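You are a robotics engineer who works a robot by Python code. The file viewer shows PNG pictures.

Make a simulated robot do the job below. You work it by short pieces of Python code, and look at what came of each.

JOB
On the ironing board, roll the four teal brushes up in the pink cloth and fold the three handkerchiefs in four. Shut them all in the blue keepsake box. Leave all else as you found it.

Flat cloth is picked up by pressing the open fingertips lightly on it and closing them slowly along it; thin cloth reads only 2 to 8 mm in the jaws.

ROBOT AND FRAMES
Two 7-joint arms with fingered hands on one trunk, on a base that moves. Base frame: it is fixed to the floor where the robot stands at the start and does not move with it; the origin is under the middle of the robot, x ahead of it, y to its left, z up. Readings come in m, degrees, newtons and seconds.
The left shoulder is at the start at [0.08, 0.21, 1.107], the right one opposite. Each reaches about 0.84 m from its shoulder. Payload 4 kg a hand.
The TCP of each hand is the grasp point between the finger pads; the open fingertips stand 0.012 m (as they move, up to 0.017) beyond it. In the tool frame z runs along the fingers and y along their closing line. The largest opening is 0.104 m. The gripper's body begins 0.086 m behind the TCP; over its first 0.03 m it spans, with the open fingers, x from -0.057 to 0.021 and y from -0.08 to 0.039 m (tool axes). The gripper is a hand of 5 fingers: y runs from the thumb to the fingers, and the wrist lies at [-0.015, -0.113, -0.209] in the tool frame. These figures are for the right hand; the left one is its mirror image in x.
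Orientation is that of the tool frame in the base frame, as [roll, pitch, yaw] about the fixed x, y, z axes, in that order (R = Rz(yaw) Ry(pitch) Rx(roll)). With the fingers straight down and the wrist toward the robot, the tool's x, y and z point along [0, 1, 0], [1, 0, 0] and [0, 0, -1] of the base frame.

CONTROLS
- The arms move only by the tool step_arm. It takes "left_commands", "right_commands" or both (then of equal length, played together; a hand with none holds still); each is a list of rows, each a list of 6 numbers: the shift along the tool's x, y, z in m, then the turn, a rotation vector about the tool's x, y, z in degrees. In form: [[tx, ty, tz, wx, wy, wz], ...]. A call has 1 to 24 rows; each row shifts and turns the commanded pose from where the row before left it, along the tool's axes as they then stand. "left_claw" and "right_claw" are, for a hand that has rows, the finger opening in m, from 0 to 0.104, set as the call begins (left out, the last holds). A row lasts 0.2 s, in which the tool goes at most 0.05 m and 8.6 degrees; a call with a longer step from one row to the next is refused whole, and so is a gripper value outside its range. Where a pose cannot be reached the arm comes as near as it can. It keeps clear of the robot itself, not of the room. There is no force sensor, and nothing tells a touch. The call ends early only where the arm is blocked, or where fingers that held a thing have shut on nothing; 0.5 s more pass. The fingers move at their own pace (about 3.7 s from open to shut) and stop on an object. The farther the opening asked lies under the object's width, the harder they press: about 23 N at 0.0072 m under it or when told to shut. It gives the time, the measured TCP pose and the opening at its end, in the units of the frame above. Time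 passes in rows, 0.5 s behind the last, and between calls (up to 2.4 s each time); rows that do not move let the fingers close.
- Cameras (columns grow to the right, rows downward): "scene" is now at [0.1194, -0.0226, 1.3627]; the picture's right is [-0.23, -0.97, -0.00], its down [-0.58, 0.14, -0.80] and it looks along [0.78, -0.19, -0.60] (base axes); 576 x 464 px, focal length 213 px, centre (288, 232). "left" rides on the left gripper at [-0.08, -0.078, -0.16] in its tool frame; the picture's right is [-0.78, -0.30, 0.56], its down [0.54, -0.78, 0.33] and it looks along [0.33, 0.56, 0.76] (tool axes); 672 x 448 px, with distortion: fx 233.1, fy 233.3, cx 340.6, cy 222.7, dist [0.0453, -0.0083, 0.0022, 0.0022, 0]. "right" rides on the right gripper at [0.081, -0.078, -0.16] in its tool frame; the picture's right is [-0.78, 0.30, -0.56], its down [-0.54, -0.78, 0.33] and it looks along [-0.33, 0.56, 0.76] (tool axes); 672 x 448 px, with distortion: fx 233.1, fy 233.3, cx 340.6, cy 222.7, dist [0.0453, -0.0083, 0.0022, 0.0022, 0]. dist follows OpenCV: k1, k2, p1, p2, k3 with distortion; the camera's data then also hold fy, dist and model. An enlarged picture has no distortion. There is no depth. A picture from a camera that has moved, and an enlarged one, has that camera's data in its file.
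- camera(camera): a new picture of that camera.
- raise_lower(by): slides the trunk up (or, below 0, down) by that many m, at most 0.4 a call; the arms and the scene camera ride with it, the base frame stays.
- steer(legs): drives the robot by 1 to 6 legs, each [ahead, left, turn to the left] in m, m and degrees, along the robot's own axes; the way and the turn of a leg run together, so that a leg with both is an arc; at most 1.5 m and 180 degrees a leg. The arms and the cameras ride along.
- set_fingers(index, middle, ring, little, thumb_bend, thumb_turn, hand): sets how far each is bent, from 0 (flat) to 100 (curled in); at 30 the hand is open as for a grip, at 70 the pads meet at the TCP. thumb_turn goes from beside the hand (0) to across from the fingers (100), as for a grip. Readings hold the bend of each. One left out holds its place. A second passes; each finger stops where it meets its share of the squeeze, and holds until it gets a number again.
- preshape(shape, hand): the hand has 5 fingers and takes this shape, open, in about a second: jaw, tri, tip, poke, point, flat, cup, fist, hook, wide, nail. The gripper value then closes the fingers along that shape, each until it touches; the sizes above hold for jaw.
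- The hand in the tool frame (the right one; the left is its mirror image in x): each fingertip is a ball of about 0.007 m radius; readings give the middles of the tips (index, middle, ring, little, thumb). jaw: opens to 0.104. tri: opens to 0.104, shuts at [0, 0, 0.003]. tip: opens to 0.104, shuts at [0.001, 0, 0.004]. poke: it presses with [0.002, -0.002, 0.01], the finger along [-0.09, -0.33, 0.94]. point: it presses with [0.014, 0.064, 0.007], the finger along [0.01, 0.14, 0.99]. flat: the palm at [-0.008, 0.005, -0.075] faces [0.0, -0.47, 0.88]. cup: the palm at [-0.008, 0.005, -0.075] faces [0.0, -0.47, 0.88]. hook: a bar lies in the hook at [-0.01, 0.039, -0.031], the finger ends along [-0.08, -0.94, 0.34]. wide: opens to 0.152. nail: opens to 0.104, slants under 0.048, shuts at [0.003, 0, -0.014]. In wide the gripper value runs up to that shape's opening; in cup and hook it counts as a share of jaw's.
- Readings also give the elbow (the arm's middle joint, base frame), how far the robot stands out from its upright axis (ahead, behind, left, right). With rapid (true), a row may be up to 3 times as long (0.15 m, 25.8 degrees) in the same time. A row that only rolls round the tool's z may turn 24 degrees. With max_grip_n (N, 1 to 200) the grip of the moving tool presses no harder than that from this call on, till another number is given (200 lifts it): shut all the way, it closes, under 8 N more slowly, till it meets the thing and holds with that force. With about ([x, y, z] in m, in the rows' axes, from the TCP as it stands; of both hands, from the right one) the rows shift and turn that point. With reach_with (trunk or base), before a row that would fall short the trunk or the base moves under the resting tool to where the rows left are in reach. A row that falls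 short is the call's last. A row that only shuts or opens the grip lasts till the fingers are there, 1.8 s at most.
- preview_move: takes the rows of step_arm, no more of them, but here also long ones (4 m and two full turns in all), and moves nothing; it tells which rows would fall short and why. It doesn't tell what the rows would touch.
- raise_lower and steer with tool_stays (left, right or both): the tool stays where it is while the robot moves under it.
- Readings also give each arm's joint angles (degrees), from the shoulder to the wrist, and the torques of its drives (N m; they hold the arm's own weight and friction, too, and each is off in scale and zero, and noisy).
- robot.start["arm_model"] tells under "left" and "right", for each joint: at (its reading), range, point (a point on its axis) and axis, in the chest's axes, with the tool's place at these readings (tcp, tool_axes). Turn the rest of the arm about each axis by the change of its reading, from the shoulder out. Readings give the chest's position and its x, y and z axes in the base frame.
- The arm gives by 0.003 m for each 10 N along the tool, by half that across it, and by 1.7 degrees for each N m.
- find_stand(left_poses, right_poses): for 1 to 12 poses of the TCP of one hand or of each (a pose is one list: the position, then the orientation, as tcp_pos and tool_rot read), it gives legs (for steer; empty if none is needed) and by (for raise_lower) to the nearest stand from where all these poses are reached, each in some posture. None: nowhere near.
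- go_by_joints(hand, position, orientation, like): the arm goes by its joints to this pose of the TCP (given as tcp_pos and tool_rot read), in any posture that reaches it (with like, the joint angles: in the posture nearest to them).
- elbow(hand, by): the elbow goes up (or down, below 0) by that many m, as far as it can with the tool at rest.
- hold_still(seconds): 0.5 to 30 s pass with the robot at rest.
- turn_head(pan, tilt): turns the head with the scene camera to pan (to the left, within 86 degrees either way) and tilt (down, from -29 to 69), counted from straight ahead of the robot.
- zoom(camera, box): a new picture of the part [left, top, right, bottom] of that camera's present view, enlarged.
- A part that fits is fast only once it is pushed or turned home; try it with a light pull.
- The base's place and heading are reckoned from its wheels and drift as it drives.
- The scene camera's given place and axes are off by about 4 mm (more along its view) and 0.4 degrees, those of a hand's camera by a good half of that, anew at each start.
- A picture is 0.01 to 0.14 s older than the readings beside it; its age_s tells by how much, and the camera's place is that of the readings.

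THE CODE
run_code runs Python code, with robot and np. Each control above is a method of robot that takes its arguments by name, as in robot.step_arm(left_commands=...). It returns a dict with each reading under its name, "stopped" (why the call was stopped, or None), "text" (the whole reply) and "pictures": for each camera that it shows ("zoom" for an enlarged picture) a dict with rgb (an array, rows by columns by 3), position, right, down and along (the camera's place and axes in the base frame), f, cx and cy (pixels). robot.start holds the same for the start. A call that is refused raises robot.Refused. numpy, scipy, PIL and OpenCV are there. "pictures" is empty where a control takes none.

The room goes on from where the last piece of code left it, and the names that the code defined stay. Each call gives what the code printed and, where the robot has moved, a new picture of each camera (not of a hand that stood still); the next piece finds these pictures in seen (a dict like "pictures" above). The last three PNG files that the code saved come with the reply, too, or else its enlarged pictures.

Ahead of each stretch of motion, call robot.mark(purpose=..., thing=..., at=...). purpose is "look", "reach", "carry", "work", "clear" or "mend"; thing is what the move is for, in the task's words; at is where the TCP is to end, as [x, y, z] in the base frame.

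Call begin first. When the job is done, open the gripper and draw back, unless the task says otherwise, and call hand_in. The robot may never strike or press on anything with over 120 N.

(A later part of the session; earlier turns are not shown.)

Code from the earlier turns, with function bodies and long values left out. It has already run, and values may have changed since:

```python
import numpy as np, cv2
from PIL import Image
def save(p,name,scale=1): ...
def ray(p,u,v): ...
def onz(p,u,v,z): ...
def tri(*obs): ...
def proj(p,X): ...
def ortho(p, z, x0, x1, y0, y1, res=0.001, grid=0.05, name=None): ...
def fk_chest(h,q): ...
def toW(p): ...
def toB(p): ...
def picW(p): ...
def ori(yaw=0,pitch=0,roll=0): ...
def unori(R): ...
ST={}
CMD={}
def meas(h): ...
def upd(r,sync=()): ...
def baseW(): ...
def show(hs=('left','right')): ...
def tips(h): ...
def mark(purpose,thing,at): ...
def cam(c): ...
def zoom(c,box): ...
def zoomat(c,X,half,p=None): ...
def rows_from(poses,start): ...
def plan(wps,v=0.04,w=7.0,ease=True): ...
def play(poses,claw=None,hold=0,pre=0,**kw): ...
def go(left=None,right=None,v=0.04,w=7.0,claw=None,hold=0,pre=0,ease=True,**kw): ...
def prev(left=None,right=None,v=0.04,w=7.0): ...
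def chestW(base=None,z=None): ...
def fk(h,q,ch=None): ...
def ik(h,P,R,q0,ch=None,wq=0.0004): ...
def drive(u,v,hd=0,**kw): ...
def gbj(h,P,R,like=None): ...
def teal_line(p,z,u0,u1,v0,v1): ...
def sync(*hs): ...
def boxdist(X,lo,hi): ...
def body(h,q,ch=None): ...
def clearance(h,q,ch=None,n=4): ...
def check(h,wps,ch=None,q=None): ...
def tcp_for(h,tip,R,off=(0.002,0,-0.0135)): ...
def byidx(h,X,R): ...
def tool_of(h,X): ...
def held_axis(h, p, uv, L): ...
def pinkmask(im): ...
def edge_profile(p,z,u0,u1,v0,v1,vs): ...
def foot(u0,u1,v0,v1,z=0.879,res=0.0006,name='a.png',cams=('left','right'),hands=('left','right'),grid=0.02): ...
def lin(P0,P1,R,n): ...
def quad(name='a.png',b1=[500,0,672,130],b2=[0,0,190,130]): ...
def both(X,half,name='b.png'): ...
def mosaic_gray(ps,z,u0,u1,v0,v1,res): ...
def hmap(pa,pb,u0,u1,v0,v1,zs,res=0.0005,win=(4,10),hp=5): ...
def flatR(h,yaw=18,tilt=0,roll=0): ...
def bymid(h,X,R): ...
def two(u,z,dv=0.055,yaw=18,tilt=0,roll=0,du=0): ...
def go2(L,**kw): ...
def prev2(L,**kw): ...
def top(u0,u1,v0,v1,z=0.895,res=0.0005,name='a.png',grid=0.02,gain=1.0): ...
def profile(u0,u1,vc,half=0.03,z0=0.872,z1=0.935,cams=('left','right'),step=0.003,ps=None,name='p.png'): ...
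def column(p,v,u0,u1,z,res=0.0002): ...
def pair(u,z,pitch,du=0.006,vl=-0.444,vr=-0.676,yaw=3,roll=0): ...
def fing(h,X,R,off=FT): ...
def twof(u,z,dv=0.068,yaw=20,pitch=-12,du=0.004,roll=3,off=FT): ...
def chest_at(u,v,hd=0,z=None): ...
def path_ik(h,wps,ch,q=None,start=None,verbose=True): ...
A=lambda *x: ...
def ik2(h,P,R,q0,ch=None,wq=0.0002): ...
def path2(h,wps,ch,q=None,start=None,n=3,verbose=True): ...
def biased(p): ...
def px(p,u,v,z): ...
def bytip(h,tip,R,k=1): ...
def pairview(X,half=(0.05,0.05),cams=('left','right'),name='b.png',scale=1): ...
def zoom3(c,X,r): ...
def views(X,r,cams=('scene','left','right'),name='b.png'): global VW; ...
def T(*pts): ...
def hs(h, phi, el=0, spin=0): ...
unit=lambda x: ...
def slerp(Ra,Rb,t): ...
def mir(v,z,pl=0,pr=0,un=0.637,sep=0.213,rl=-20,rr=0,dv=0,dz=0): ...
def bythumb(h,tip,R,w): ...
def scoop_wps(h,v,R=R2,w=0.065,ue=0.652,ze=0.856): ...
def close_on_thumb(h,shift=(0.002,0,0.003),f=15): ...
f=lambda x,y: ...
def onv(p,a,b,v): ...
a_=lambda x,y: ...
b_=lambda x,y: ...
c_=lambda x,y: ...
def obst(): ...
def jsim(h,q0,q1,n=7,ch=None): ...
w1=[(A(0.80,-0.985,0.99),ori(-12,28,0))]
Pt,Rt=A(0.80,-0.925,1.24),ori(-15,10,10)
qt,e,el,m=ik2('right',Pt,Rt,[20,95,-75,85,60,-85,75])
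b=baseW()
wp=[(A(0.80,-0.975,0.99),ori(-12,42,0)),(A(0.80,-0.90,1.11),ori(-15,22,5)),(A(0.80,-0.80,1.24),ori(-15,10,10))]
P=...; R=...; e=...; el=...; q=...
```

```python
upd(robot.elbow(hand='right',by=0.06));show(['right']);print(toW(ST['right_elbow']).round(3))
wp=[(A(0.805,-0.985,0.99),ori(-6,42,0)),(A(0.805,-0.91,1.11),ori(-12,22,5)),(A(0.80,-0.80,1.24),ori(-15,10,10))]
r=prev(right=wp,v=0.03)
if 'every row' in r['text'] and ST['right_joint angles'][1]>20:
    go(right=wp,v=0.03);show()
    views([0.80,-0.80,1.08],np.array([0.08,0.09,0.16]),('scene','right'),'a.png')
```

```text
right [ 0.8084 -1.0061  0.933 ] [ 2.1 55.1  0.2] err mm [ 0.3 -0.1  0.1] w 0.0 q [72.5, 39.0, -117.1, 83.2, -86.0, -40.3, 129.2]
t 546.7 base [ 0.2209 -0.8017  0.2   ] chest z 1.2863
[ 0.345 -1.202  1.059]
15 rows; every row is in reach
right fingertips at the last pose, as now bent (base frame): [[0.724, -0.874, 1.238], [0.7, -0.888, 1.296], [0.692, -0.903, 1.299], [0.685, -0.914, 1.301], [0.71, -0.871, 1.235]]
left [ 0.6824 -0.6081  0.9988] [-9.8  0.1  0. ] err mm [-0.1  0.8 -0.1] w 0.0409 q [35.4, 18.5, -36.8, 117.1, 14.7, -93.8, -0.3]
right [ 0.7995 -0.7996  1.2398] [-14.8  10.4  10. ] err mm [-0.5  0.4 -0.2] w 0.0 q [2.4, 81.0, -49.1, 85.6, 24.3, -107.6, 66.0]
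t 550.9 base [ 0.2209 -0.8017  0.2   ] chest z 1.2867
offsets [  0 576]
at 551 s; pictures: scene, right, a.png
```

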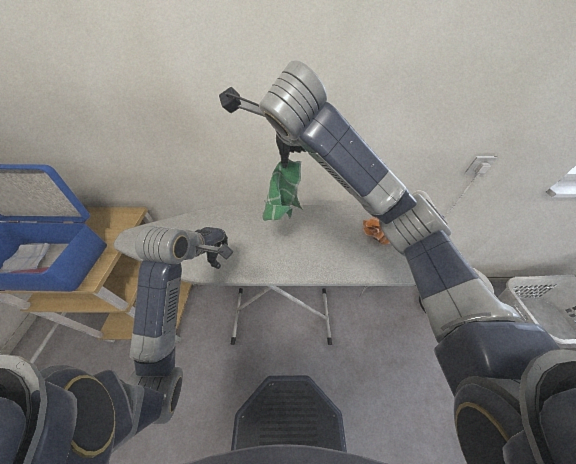

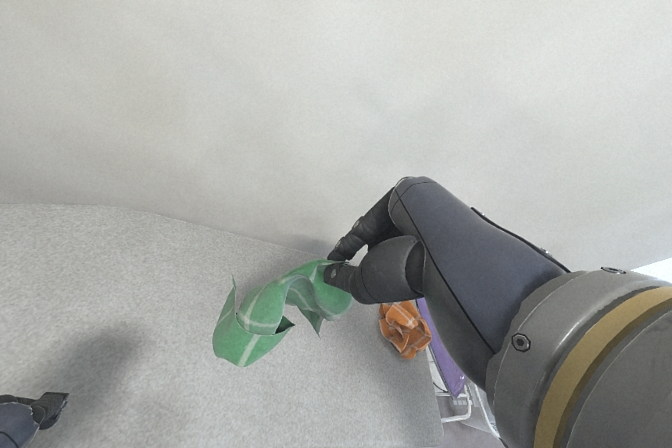

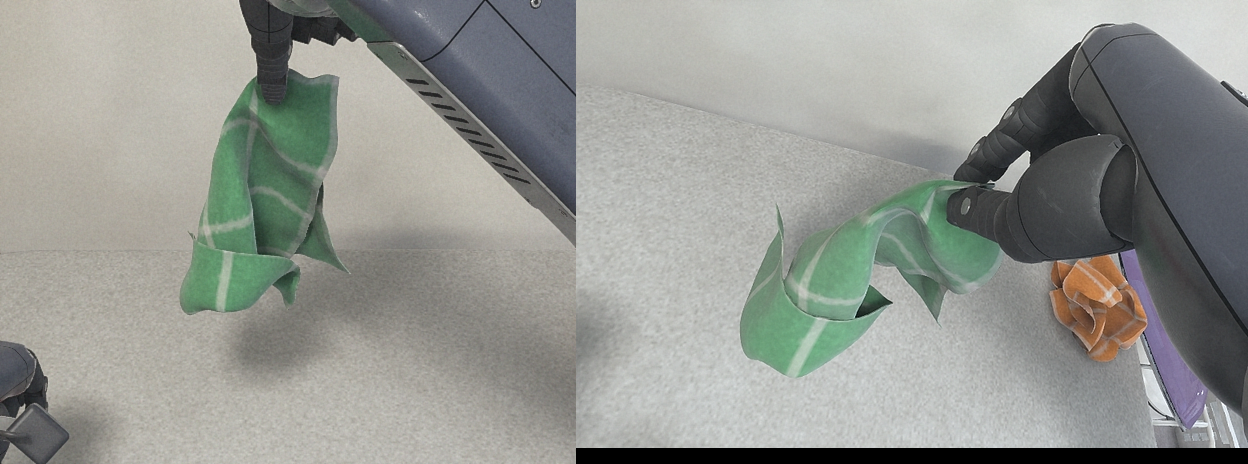

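```python
views([0.80,-0.795,1.13],np.array([0.06,0.07,0.12]),('scene','right'),'a.png')
Image.open('a.png').resize((1872,696),Image.BICUBIC).save('a.png')
save(zoom3('right',meas('right')[0]-A(0,0.015,0.015),0.035),'b.png')
save(zoom3('scene',meas('right')[0]-A(0,0.015,0.015),0.045),'c.png')
```

```text
offsets [  0 576]
at 553 s; pictures: a.png, b.png, c.png
```

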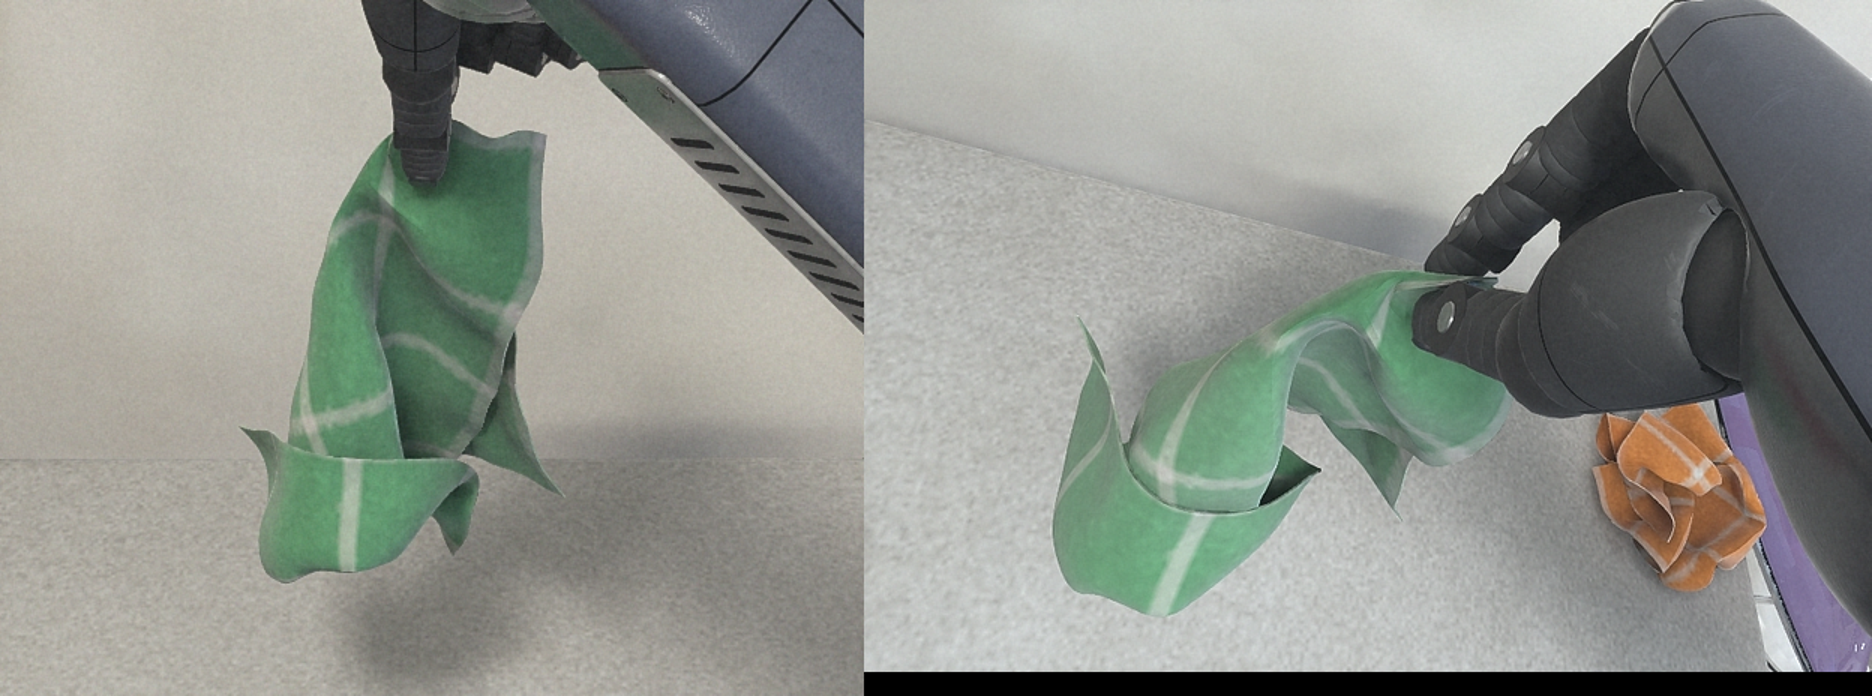

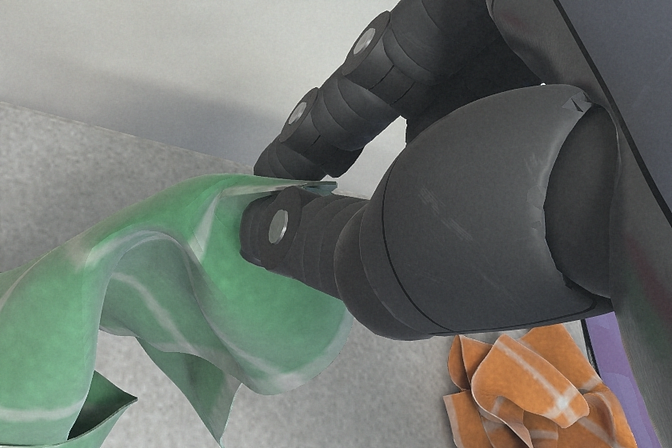

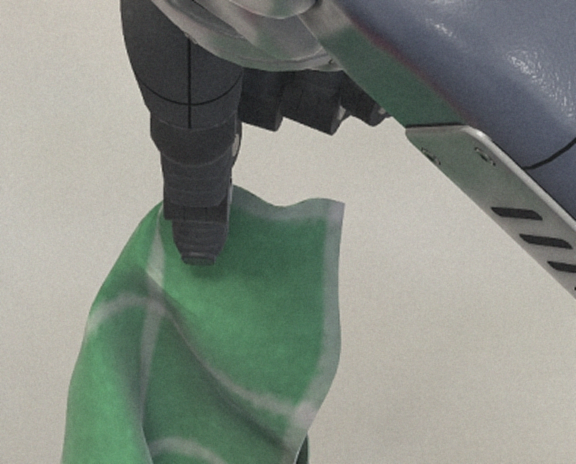

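```python
s=lambda x,y:(x/1.5,y/1.5)
for nm,a,b in[('A',(241,428),(1079,318)),('AD1',(268,440),(1112,428)),('AD2',(352,459),(1205,512)),('ADturn',(476,470),(1320,470)),('cuff bottom',(348,570),(1158,614)),('B',(564,496),(1400,518))]: print(nm,T(s(*a),s(*b)))
views([0.80,-0.735,1.08],np.array([0.045,0.04,0.045]),('scene','right'),'a.png')
Image.open('a.png').resize((1872,696),Image.BICUBIC).save('a.png')
```

```text
A (array([ 0.8504, -0.7151,  1.0676]), 0.0007)
AD1 (array([ 0.7964, -0.7352,  1.1102]), 0.0016)
AD2 (array([ 0.771 , -0.7684,  1.1238]), 0.0009)
ADturn (array([ 0.7972, -0.8141,  1.0933]), 0.0002)
cuff bottom (array([ 0.7474, -0.766 ,  1.0891]), 0.0006)
B (array([ 0.7835, -0.8483,  1.0926]), 0.0004)
offsets [  0 576]
at 553 s; pictures: a.png
```

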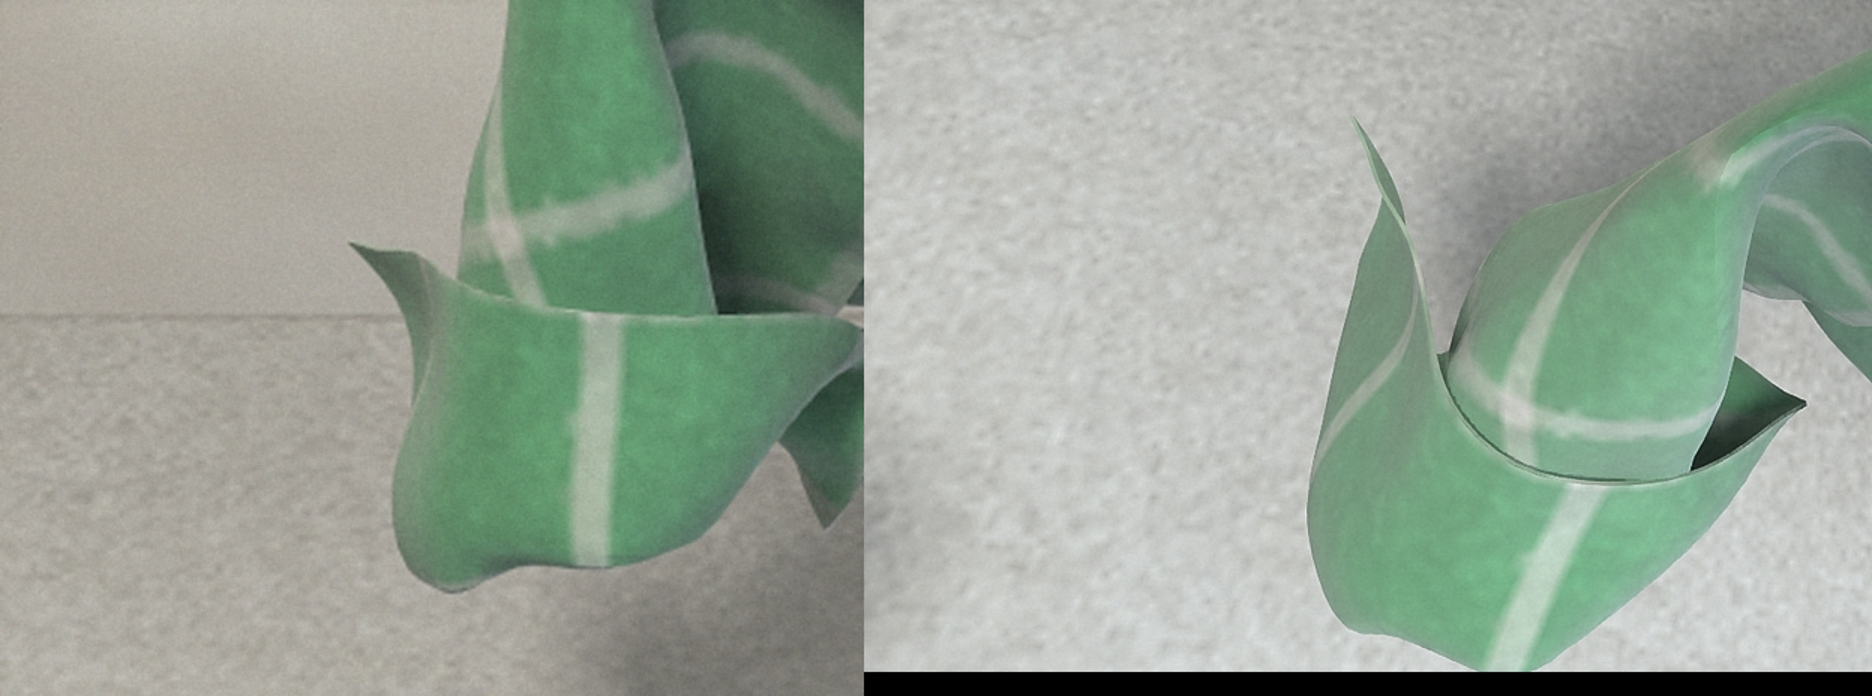

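```python
wp=[(A(0.80,-0.83,1.24),ori(65,10,8))]
r=prev(right=wp)
mark('work','green handkerchief',wp[0][0])
go(right=wp,w=7);show()
views([0.76,-0.80,1.10],np.array([0.07,0.08,0.06]),('scene','right'),'a.png')
Image.open('a.png').resize((1872,696),Image.BICUBIC).save('a.png')
```

```text
13 rows; every row is in reach
right fingertips at the last pose, as now bent (base frame): [[0.716, -0.898, 1.238], [0.724, -0.923, 1.296], [0.737, -0.934, 1.301], [0.746, -0.942, 1.302], [0.711, -0.91, 1.235]]
left [ 0.6824 -0.6084  0.9989] [-9.8  0.1  0. ] err mm [-0.   0.5  0. ] w 0.0409 q [35.4, 18.5, -36.8, 117.1, 14.7, -93.9, -0.3]
right [ 0.8006 -0.8299  1.2399] [64.9 10.3  7.9] err mm [ 0.6  0.1 -0.1] w 0.0 q [13.7, 79.5, -32.3, 63.0, 77.6, -93.6, -23.6]
t 555.8 base [ 0.2209 -0.8017  0.2   ] chest z 1.2864
offsets [  0 576]
at 556 s; pictures: scene, right, a.png
```

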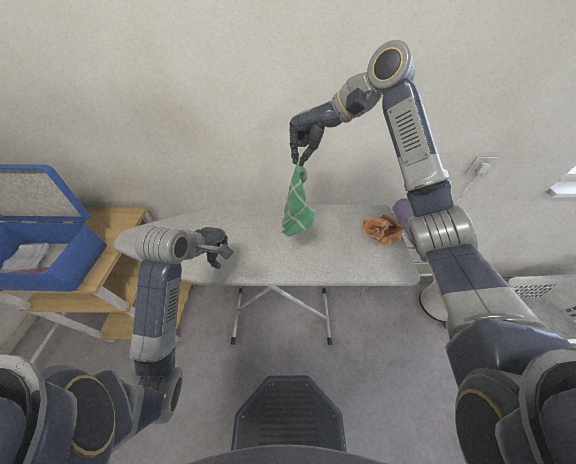

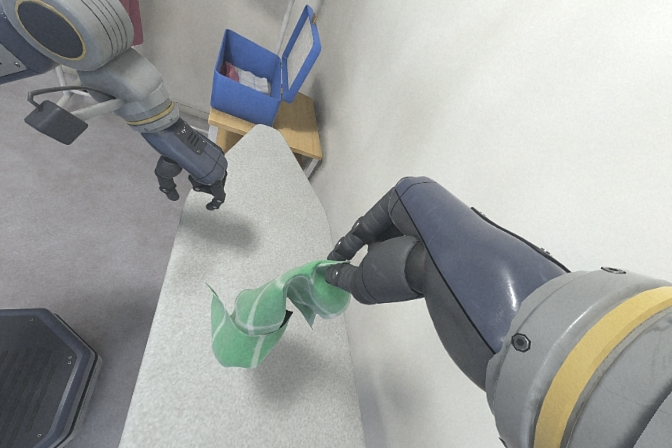

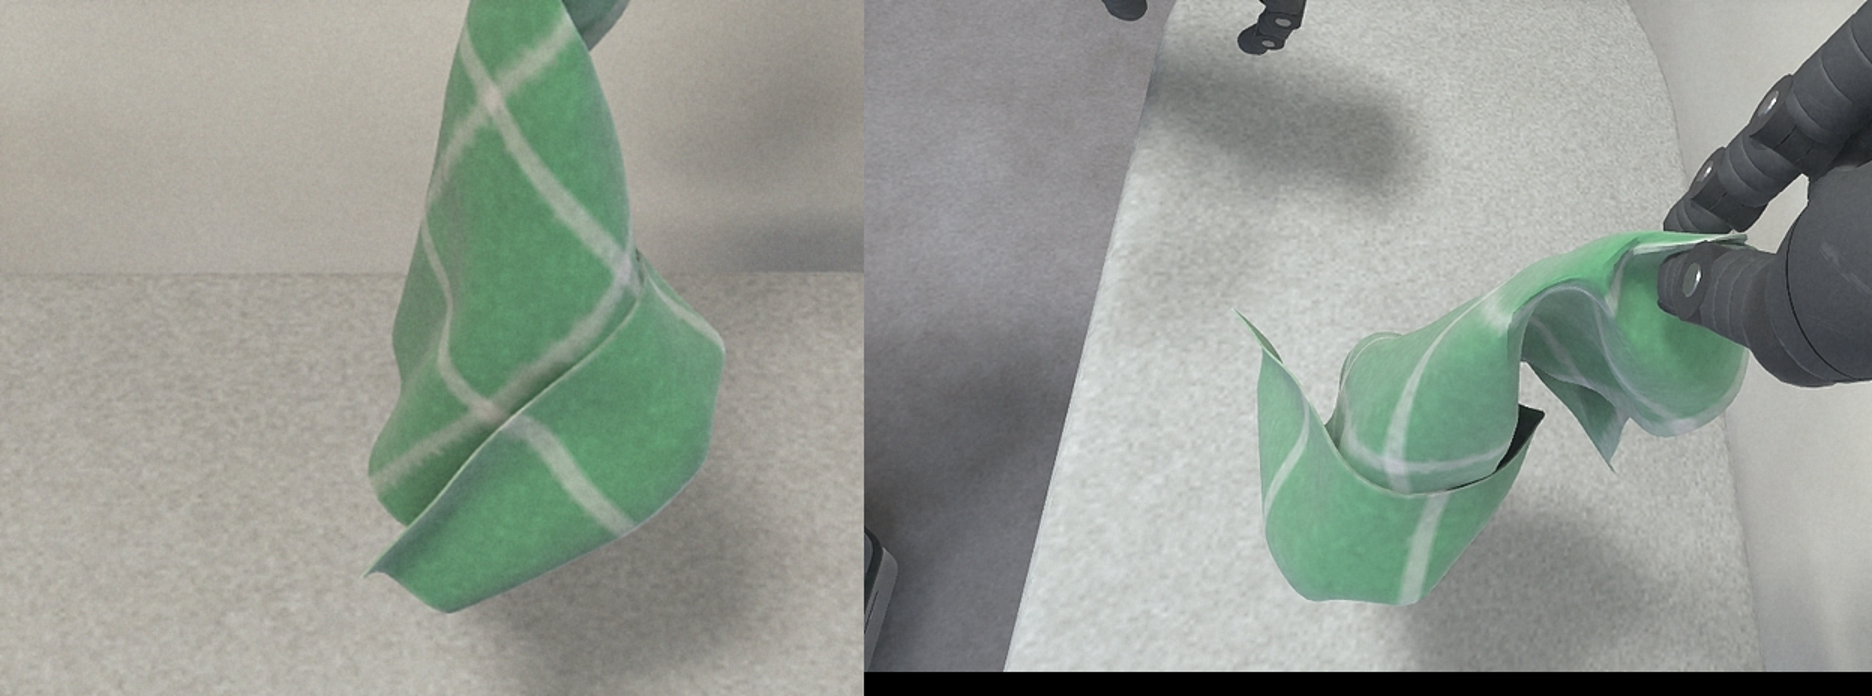

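```python
Ac,e=T(s(363,577),s(1233,307));print('A',Ac,e)
S1,e=T(s(517,415),s(1305,408));print('stripe at edge',S1,e)
S2,e=T(s(630,533),s(1268,512));print('stripe at fold',S2,e)
S3,e=T(s(447,612),s(1262,368));print('other edge',S3,e)
S4,e=T(s(385,572),s(1277,358));print('bend',S4,e)
e1=unit(S1-Ac);e2=unit(S2-S1);n=unit(np.cross(e1,e2));print(e1.round(2),e2.round(2),n.round(2),unit(S3-Ac).round(2))
```

```text
A [ 0.7138 -0.7832  1.0711] 0.0021
stripe at edge [ 0.7366 -0.8251  1.1062] 0.0006
stripe at fold [ 0.7313 -0.8518  1.069 ] 0.004
other edge [ 0.7251 -0.8012  1.0458] 0.0067
bend [ 0.7325 -0.7909  1.048 ] 0.0009
[ 0.38 -0.71  0.59] [-0.11 -0.58 -0.81] [ 0.92  0.24 -0.31] [ 0.34 -0.54 -0.77]
at 556 s; pictures: none, as the robot has not moved
```

```python
def simq(h,wps,v=0.04,every=3):
    q=ST[h+'_joint angles'];ps=plan({h:wps},v)[h];worst=(9,)
    for i,(P,R) in enumerate(ps):
        q,e,el=ik(h,P,R,q);worst=min(worst,clearance(h,q,None,1)[0])
        if i%every==0 or i==len(ps)-1: print('  ',q.round(0),e,el)
    print('  worst',worst)
Rg=hs('left',-62,-30);dg=unit(e1+unit(A(0.3,-0.55,-0.78)));print(Rg.round(2),dg.round(2))
Pg=Ac+0.02*dg-0.004*Rg[:,2];pre=Pg-0.045*Rg[:,2]
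wpL=[(A(0.68,-0.70,1.07),slerp(CMD['left'][1],Rg,0.6)),(pre,Rg)]
simq('left',wpL+[(Pg,Rg)]);r=prev(left=wpL+[(Pg,Rg)])
```

```text
[[-0.23  0.88  0.41]
 [ 0.44  0.47 -0.76]
 [-0.87  0.   -0.5 ]] [ 0.47 -0.87 -0.13]
   [ 35.  19. -36. 117.  15. -94.   2.] 0.0 [ 0.364 -0.533  0.997]
   [ 32.  18. -33. 122.  20. -92.  19.] 0.0 [ 0.362 -0.54   0.995]
   [ 28.  13. -32. 126.  20. -85.  36.] 0.0 [ 0.342 -0.556  0.99 ]
   [ 24.   4. -33. 128.  14. -69.  54.] 0.0 [ 0.299 -0.578  0.986]
   [ 17.   5. -39. 120.   0. -58.  74.] 0.0 [ 0.311 -0.573  0.986]
   [ 15.   6. -40. 117.  -2. -56.  77.] 0.0 [ 0.316 -0.572  0.986]
  worst (0.151, 'hand', 'board')
14 rows; every row is in reach
left fingertips at the last pose, as now bent (base frame): [[0.667, -0.857, 1.069], [0.621, -0.824, 1.087], [0.611, -0.812, 1.077], [0.606, -0.801, 1.071], [0.616, -0.878, 1.069]]
at 557 s; pictures: scene
```

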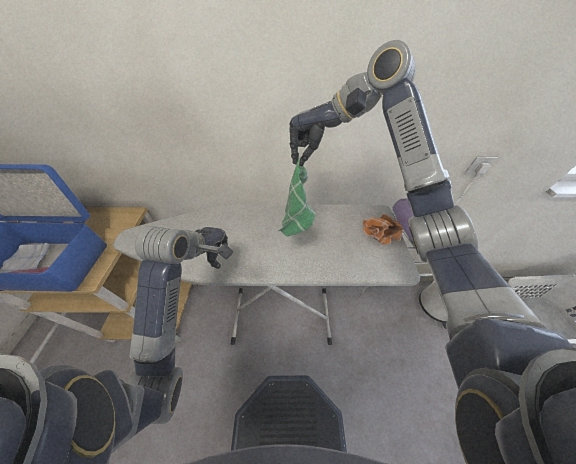

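```python
mark('reach','green handkerchief',Pg)
upd(robot.elbow(hand='left',by=0.08));show(['left'])
simq('left',wpL+[(Pg,Rg)]);r=prev(left=wpL+[(Pg,Rg)])
if 'every row' in r['text']:
    go(left=wpL,claw={'left':0.042});show(['left'])
    views(Ac+0.01*dg,0.045,('scene','left','right'),'a.png')
```

```text
left [ 0.6827 -0.6082  0.9993] [-9.8  0.1  0. ] err mm [0.2 0.7 0.4] w 0.0409 q [64.6, 45.1, -81.3, 117.1, 32.5, -81.7, 27.3]
t 558.4 base [ 0.2209 -0.8017  0.2   ] chest z 1.2867
   [ 64.  45. -80. 117.  33. -82.  29.] 0.0 [ 0.377 -0.393  1.07 ]
   [ 62.  39. -75. 122.  33. -81.  41.] 0.0 [ 0.37  -0.417  1.049]
   [ 61.  29. -74. 126.  27. -77.  54.] 0.0 [ 0.353 -0.456  1.021]
   [ 64.  11. -77. 128.  14. -67.  63.] 0.0 [ 0.308 -0.534  0.991]
   [ 47.  13. -74. 120.  -0. -58.  84.] 0.0 [ 0.331 -0.53   0.993]
   [ 44.  14. -74. 117.  -3. -56.  88.] 0.0 [ 0.338 -0.528  0.994]
  worst (0.151, 'hand', 'board')
14 rows; every row is in reach
left fingertips at the last pose, as now bent (base frame): [[0.667, -0.857, 1.069], [0.621, -0.824, 1.087], [0.611, -0.812, 1.077], [0.606, -0.801, 1.071], [0.616, -0.878, 1.069]]
left [ 0.7029 -0.7631  1.0932] [ 28.   -0.2 -59.9] err mm [-0.4 -0.   0.2] w 0.0418 q [55.0, 8.7, -75.0, 125.4, 5.2, -61.0, 75.5]
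t 561.6 base [ 0.2209 -0.8017  0.2   ] chest z 1.2866
offsets [   0  576 1248]
at 562 s; pictures: scene, left, a.png
```

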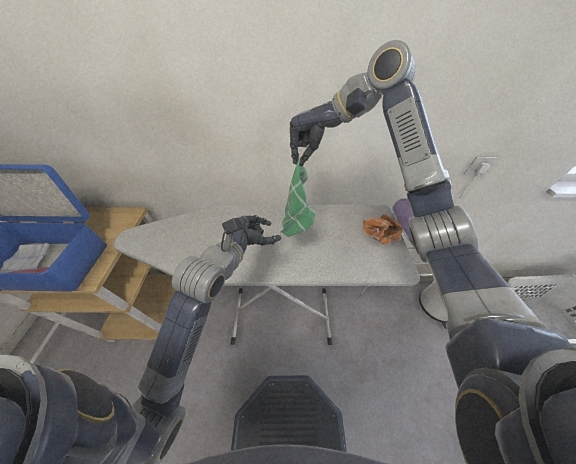

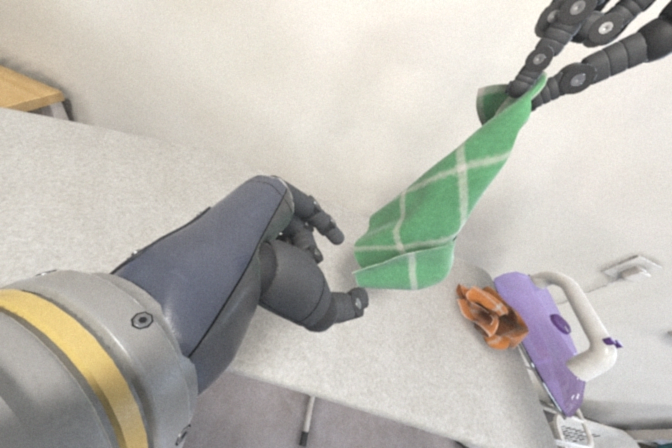

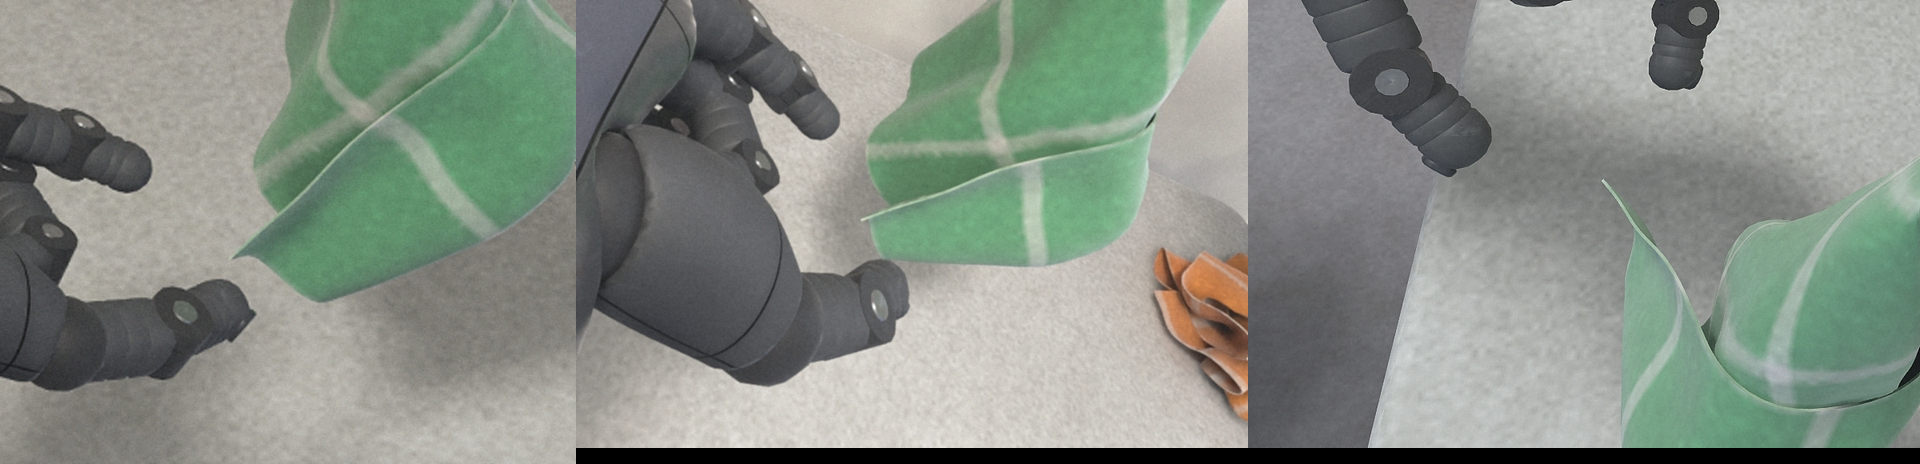

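```python
Ac,e=T((232,259),(861,220),(1602,180));print(Ac,e)
S3,e=T((320,302),(886,262));print(S3,e);S1,e=T((372,122),(1030,166));print(S1,e)
e1=unit(S1-Ac);e2=unit(S3-Ac);print(e1.round(2),e2.round(2),np.degrees(np.arccos(e1@e2)))
Pc=Ac+0.013*e1+0.013*e2;Pg=Pc-0.004*Rg[:,2];print(Pc,Rg.T@(Pg-CMD['left'][0]))
go(left=[(Pg,Rg)],v=0.012)
play({'left':[CMD['left']]*8},claw={'left':0.0},max_grip_n=15);show(['left'])
views(Pc,0.045,('scene','left','right'),'a.png')
```

```text
[ 0.7159 -0.779   1.0711] 0.0008
[ 0.727  -0.8036  1.0378] 0.0005
[ 0.7304 -0.8174  1.1098] 0.0004
[ 0.26 -0.68  0.69] [ 0.26 -0.57 -0.78] 94.34315055032438
[ 0.7226 -0.7953  1.0699] [0.0013 0.0019 0.04  ]
left [ 0.7206 -0.7923  1.0719] [ 27.9  -0.1 -59.9] err mm [-0.4 -0.  -0. ] w 0.0 q [45.6, 12.3, -73.3, 118.5, -1.1, -56.5, 84.7]
t 566.6 base [ 0.2209 -0.8017  0.2   ] chest z 1.2866
offsets [   0  576 1248]
at 567 s; pictures: scene, left, a.png
```

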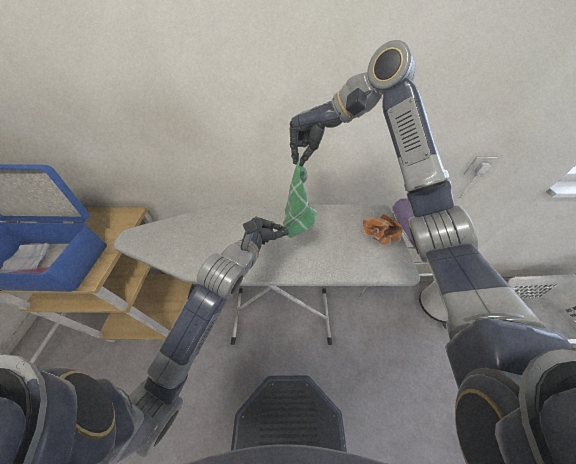

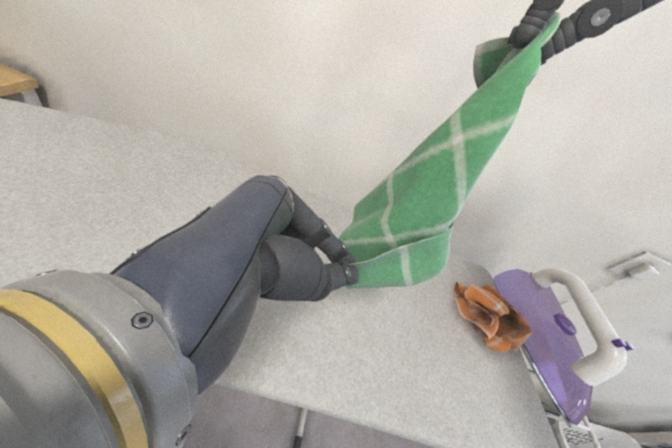

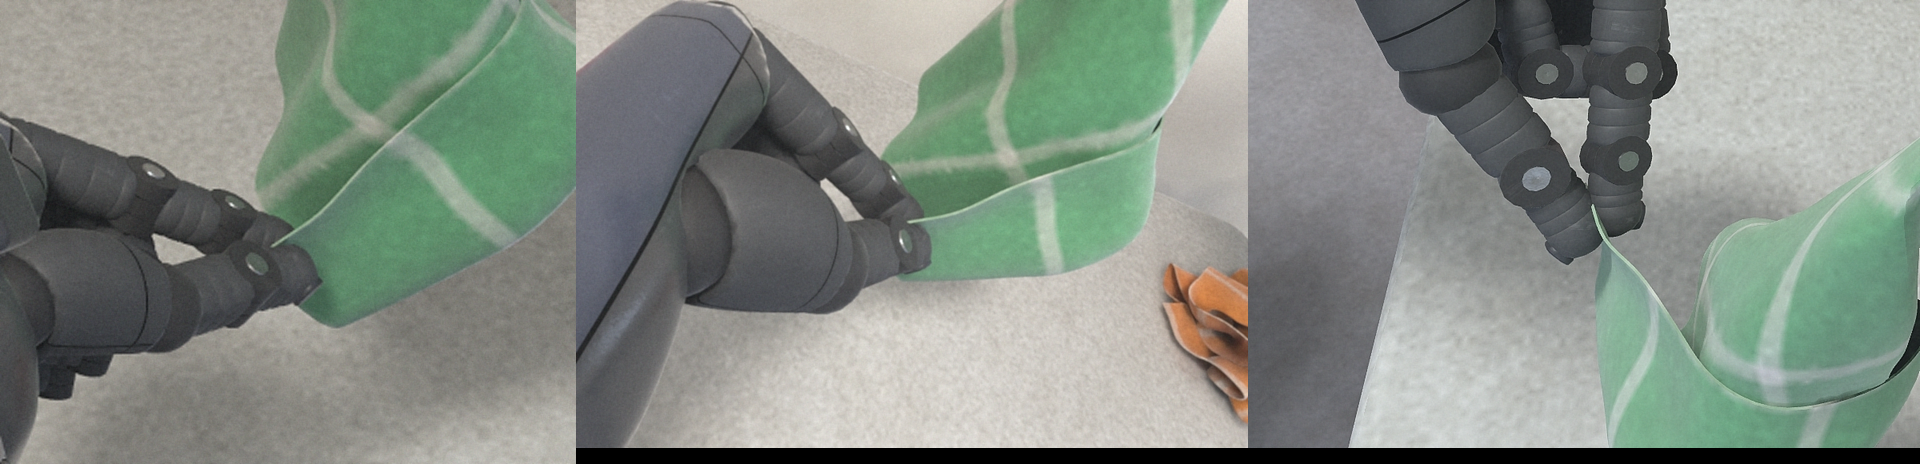

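```python
L=[((A(0.735,-0.735,1.075),hs('left',-68,-30)),(A(0.80,-0.87,1.225),ori(65,15,15))),
   ((A(0.755,-0.68,1.14),ori(10,0,-48)),(A(0.80,-0.925,1.185),ori(65,25,20)))]
for a,b in L: print(np.linalg.norm(a[0]-b[0]))
simq('left',[a for a,b in L]);r=prev2(L)
mark('work','green handkerchief',L[-1][0][0])
go2(L,v=0.025);show()
views([0.78,-0.80,1.10],np.array([0.07,0.13,0.10]),('scene','left','right'),'a.png')
```

```text
0.212014150471142
0.25313040117694285
   [ 50.  13. -74. 118.   5. -55.  80.] 0.0 [ 0.328 -0.529  0.993]
   [ 60.  34. -67. 113.  44. -58.  61.] 0.0 [ 0.369 -0.44   1.034]
   [ 54.  51. -60. 109.  57. -67.  59.] 0.0 [ 0.42  -0.396  1.088]
  worst (0.172, 'hand', 'board')
6 rows; every row is in reach
left fingertips at the last pose, as now bent (base frame): [[0.687, -0.755, 1.139], [0.679, -0.702, 1.174], [0.675, -0.686, 1.165], [0.674, -0.674, 1.159], [0.677, -0.754, 1.137]]
right fingertips at the last pose, as now bent (base frame): [[0.706, -0.992, 1.185], [0.718, -1.034, 1.232], [0.732, -1.045, 1.232], [0.742, -1.053, 1.231], [0.704, -1.004, 1.178]]
left [ 0.755  -0.6807  1.1401] [ 10.1  -0.  -48.1] err mm [ 0.  -0.7  0.1] w 0.0 q [55.8, 51.7, -61.8, 109.6, 57.6, -65.9, 60.3]
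right [ 0.8004 -0.9253  1.1848] [65.3 24.9 19.8] err mm [ 0.4 -0.3 -0.2] w 0.0 q [23.9, 66.4, -22.4, 56.9, 89.0, -98.1, -41.6]
t 569.4 base [ 0.2209 -0.8017  0.2   ] chest z 1.2868
offsets [   0  576 1248]
at 570 s; pictures: scene, right, left, a.png
```

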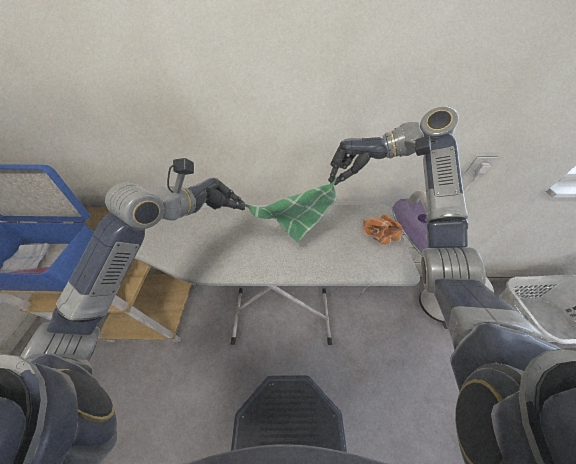

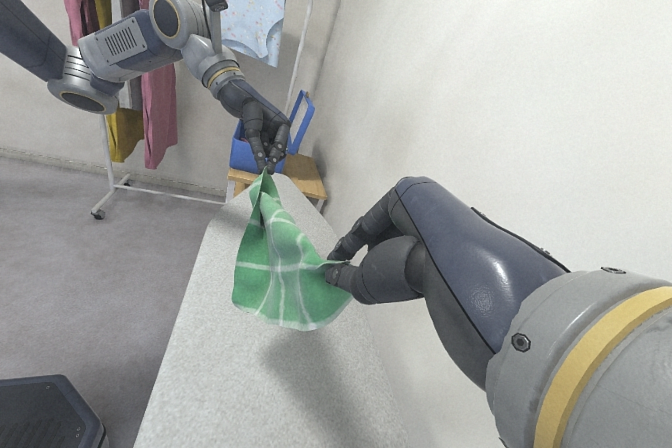

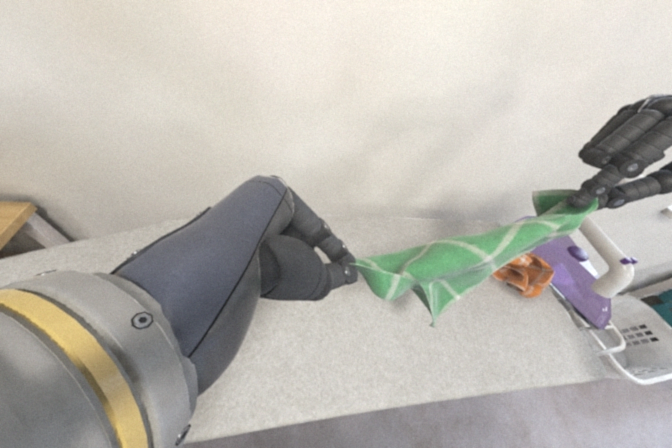

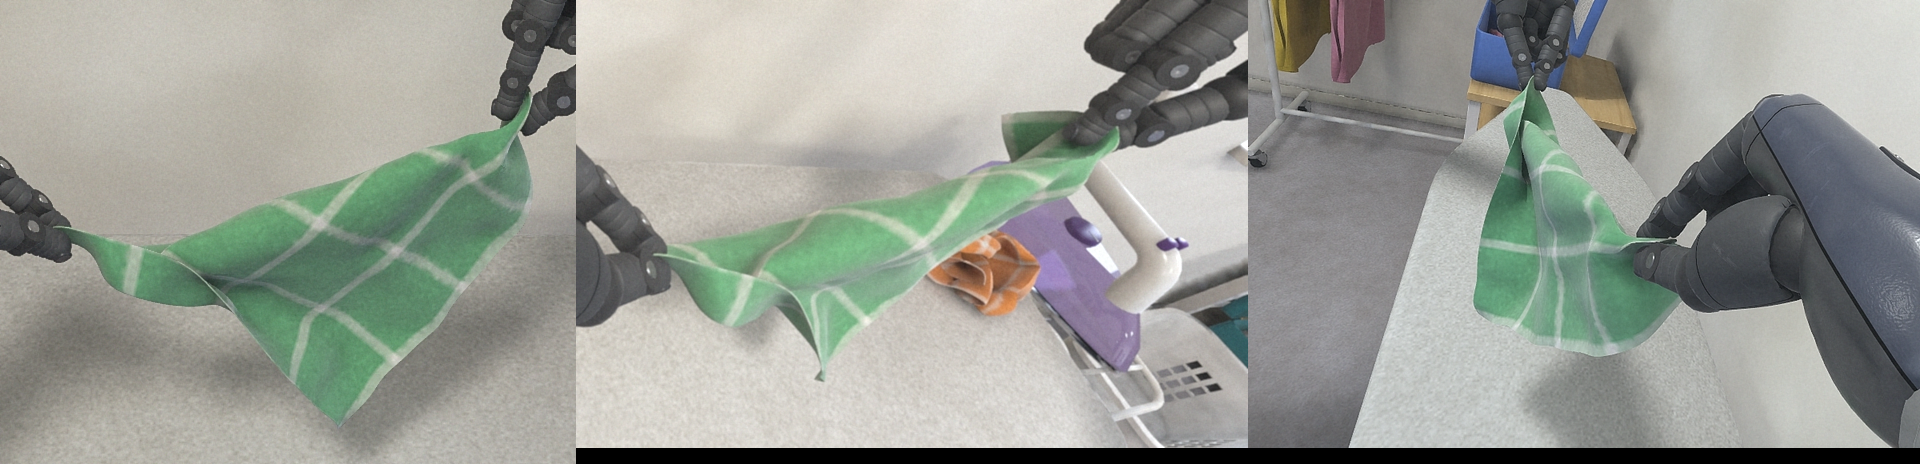

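```python
L=[((A(0.785,-0.77,1.238),ori(15,8,-22)),(A(0.80,-0.915,1.09),ori(65,25,25)))]
r=prev2(L)
go2(L,v=0.025)
mark('clear','green handkerchief',A(0.68,-1.02,1.05))
play({'right':[CMD['right']]*3},claw={'right':0.035})
go(right=[(A(0.795,-0.96,1.11),ori(62,20,20)),(A(0.68,-1.02,1.07),ori(40,8,0))],v=0.03)
upd(robot.hold_still(seconds=1));show()
views([0.785,-0.77,1.08],np.array([0.07,0.09,0.16]),('scene','left'),'a.png')
Image.open('a.png').resize((1872,696),Image.BICUBIC).save('a.png')
```

```text
6 rows; every row is in reach
left fingertips at the last pose, as now bent (base frame): [[0.71, -0.846, 1.236], [0.692, -0.815, 1.289], [0.687, -0.798, 1.289], [0.684, -0.785, 1.288], [0.7, -0.845, 1.233]]
right fingertips at the last pose, as now bent (base frame): [[0.707, -0.983, 1.089], [0.724, -1.025, 1.135], [0.738, -1.035, 1.133], [0.748, -1.043, 1.131], [0.705, -0.993, 1.083]]
left [ 0.7851 -0.7711  1.2378] [ 14.8   8.  -21.9] err mm [ 0.1 -1.1 -0.2] w 0.0 q [22.3, 87.0, -60.5, 97.2, 46.5, -92.9, 81.7]
right [ 0.68   -1.02    1.0711] [40.   8.3  0. ] err mm [-0.  -0.   1.1] w 0.0344 q [50.8, 33.5, -34.7, 113.1, 55.0, -98.8, -25.3]
t 577.5 base [ 0.2209 -0.8017  0.2   ] chest z 1.2871
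offsets [  0 576]
at 578 s; pictures: scene, right, left, a.png
```

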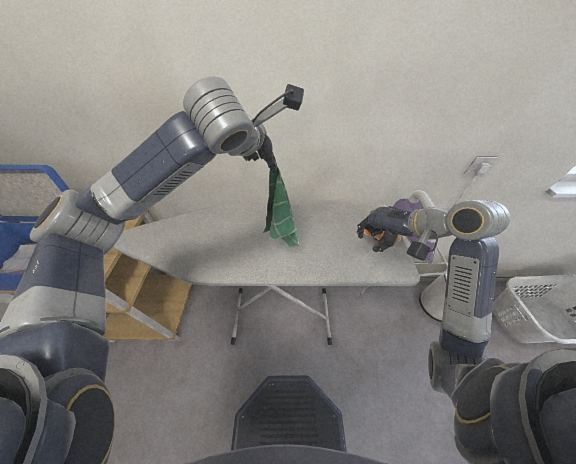

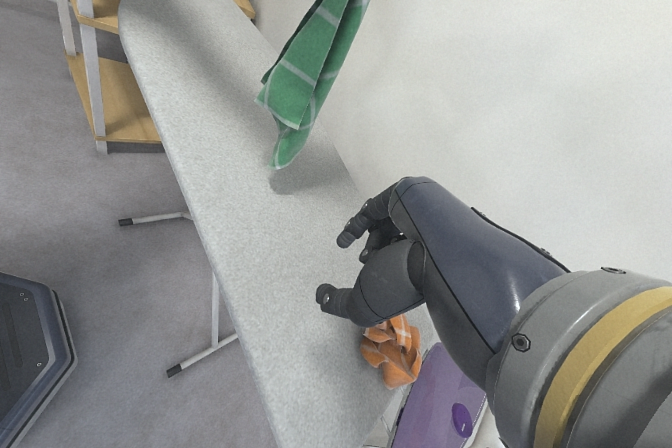

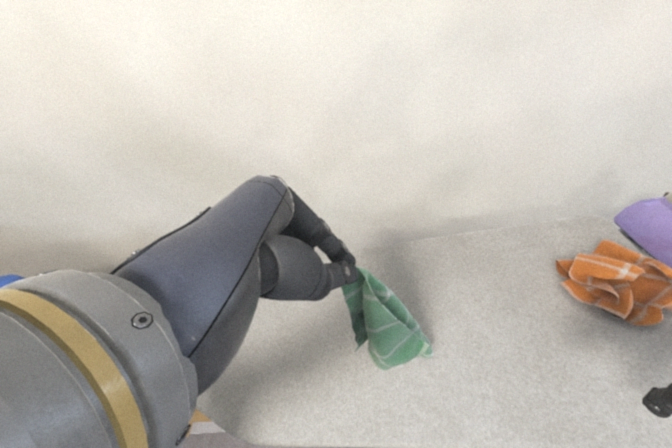

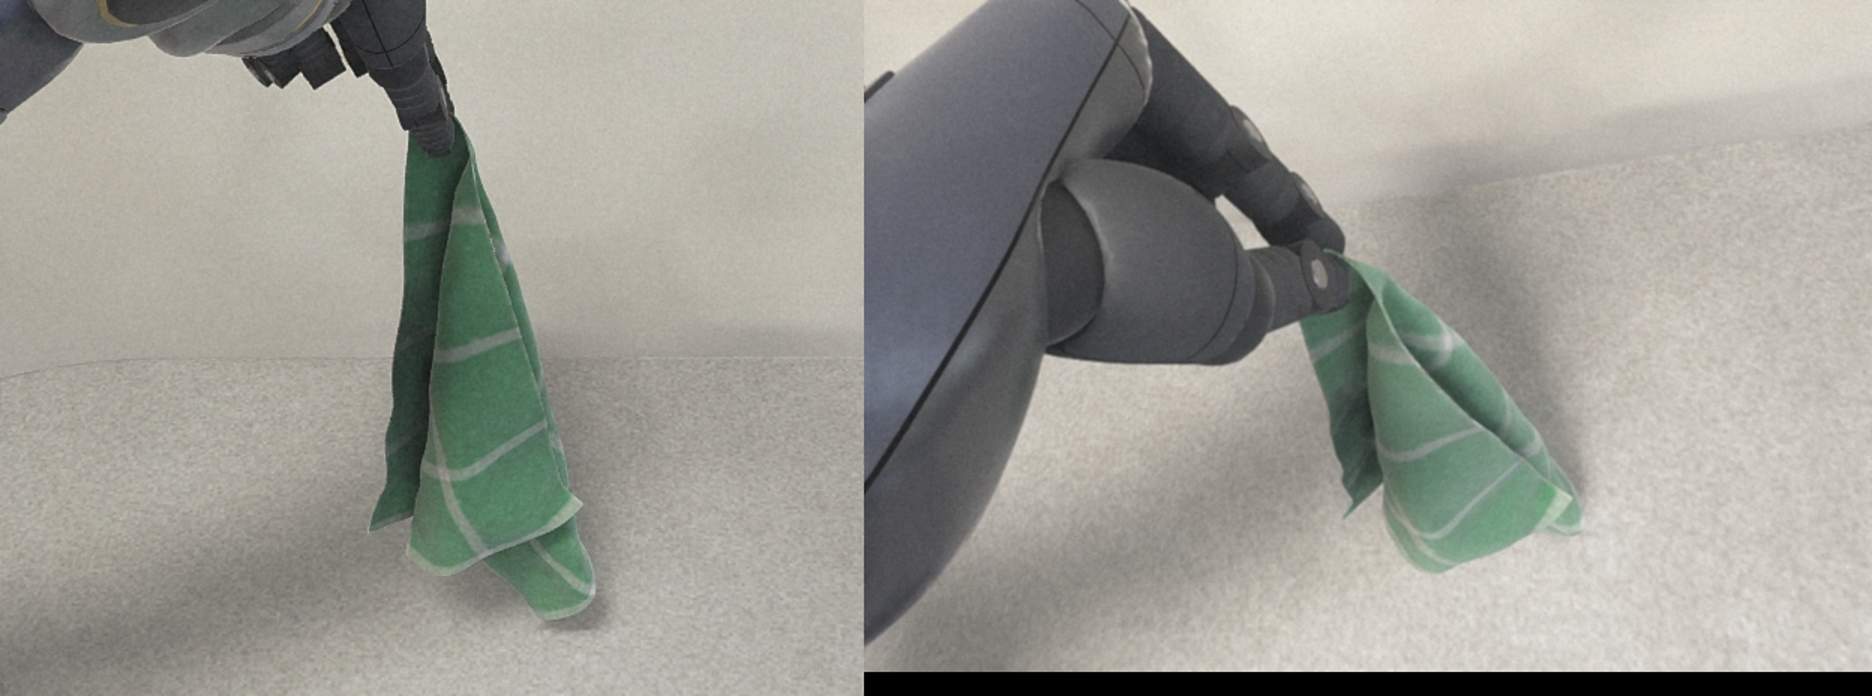

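```python
D,e=T(s(583,503),s(1574,497));print('D',D,e)
D1,e=T(s(483,555),s(1447,570));print('bottom stripe',D1,e)
D3,e=T(s(547,424),s(1523,460));print('edge stripe',D3,e)
print('B',T(s(369,531),s(1344,516)))
print(unit(D1-D).round(2),np.degrees(np.arctan2(*(D1-D)[[1,0]])),unit(D3-D).round(2))
views(D+A(0,0.02,0),0.05,('scene','left','right'),'a.png')
```

```text
D [ 0.7676 -0.835   1.0288] 0.0008
bottom stripe [ 0.7441 -0.7801  1.0178] 0.0046
edge stripe [ 0.7714 -0.816   1.0809] 0.0005
B (array([ 0.7731, -0.7253,  1.    ]), 0.0005)
[-0.39  0.9  -0.18] 113.17339448206519 [0.07 0.34 0.94]
offsets [   0  576 1248]
at 579 s; pictures: a.png
```

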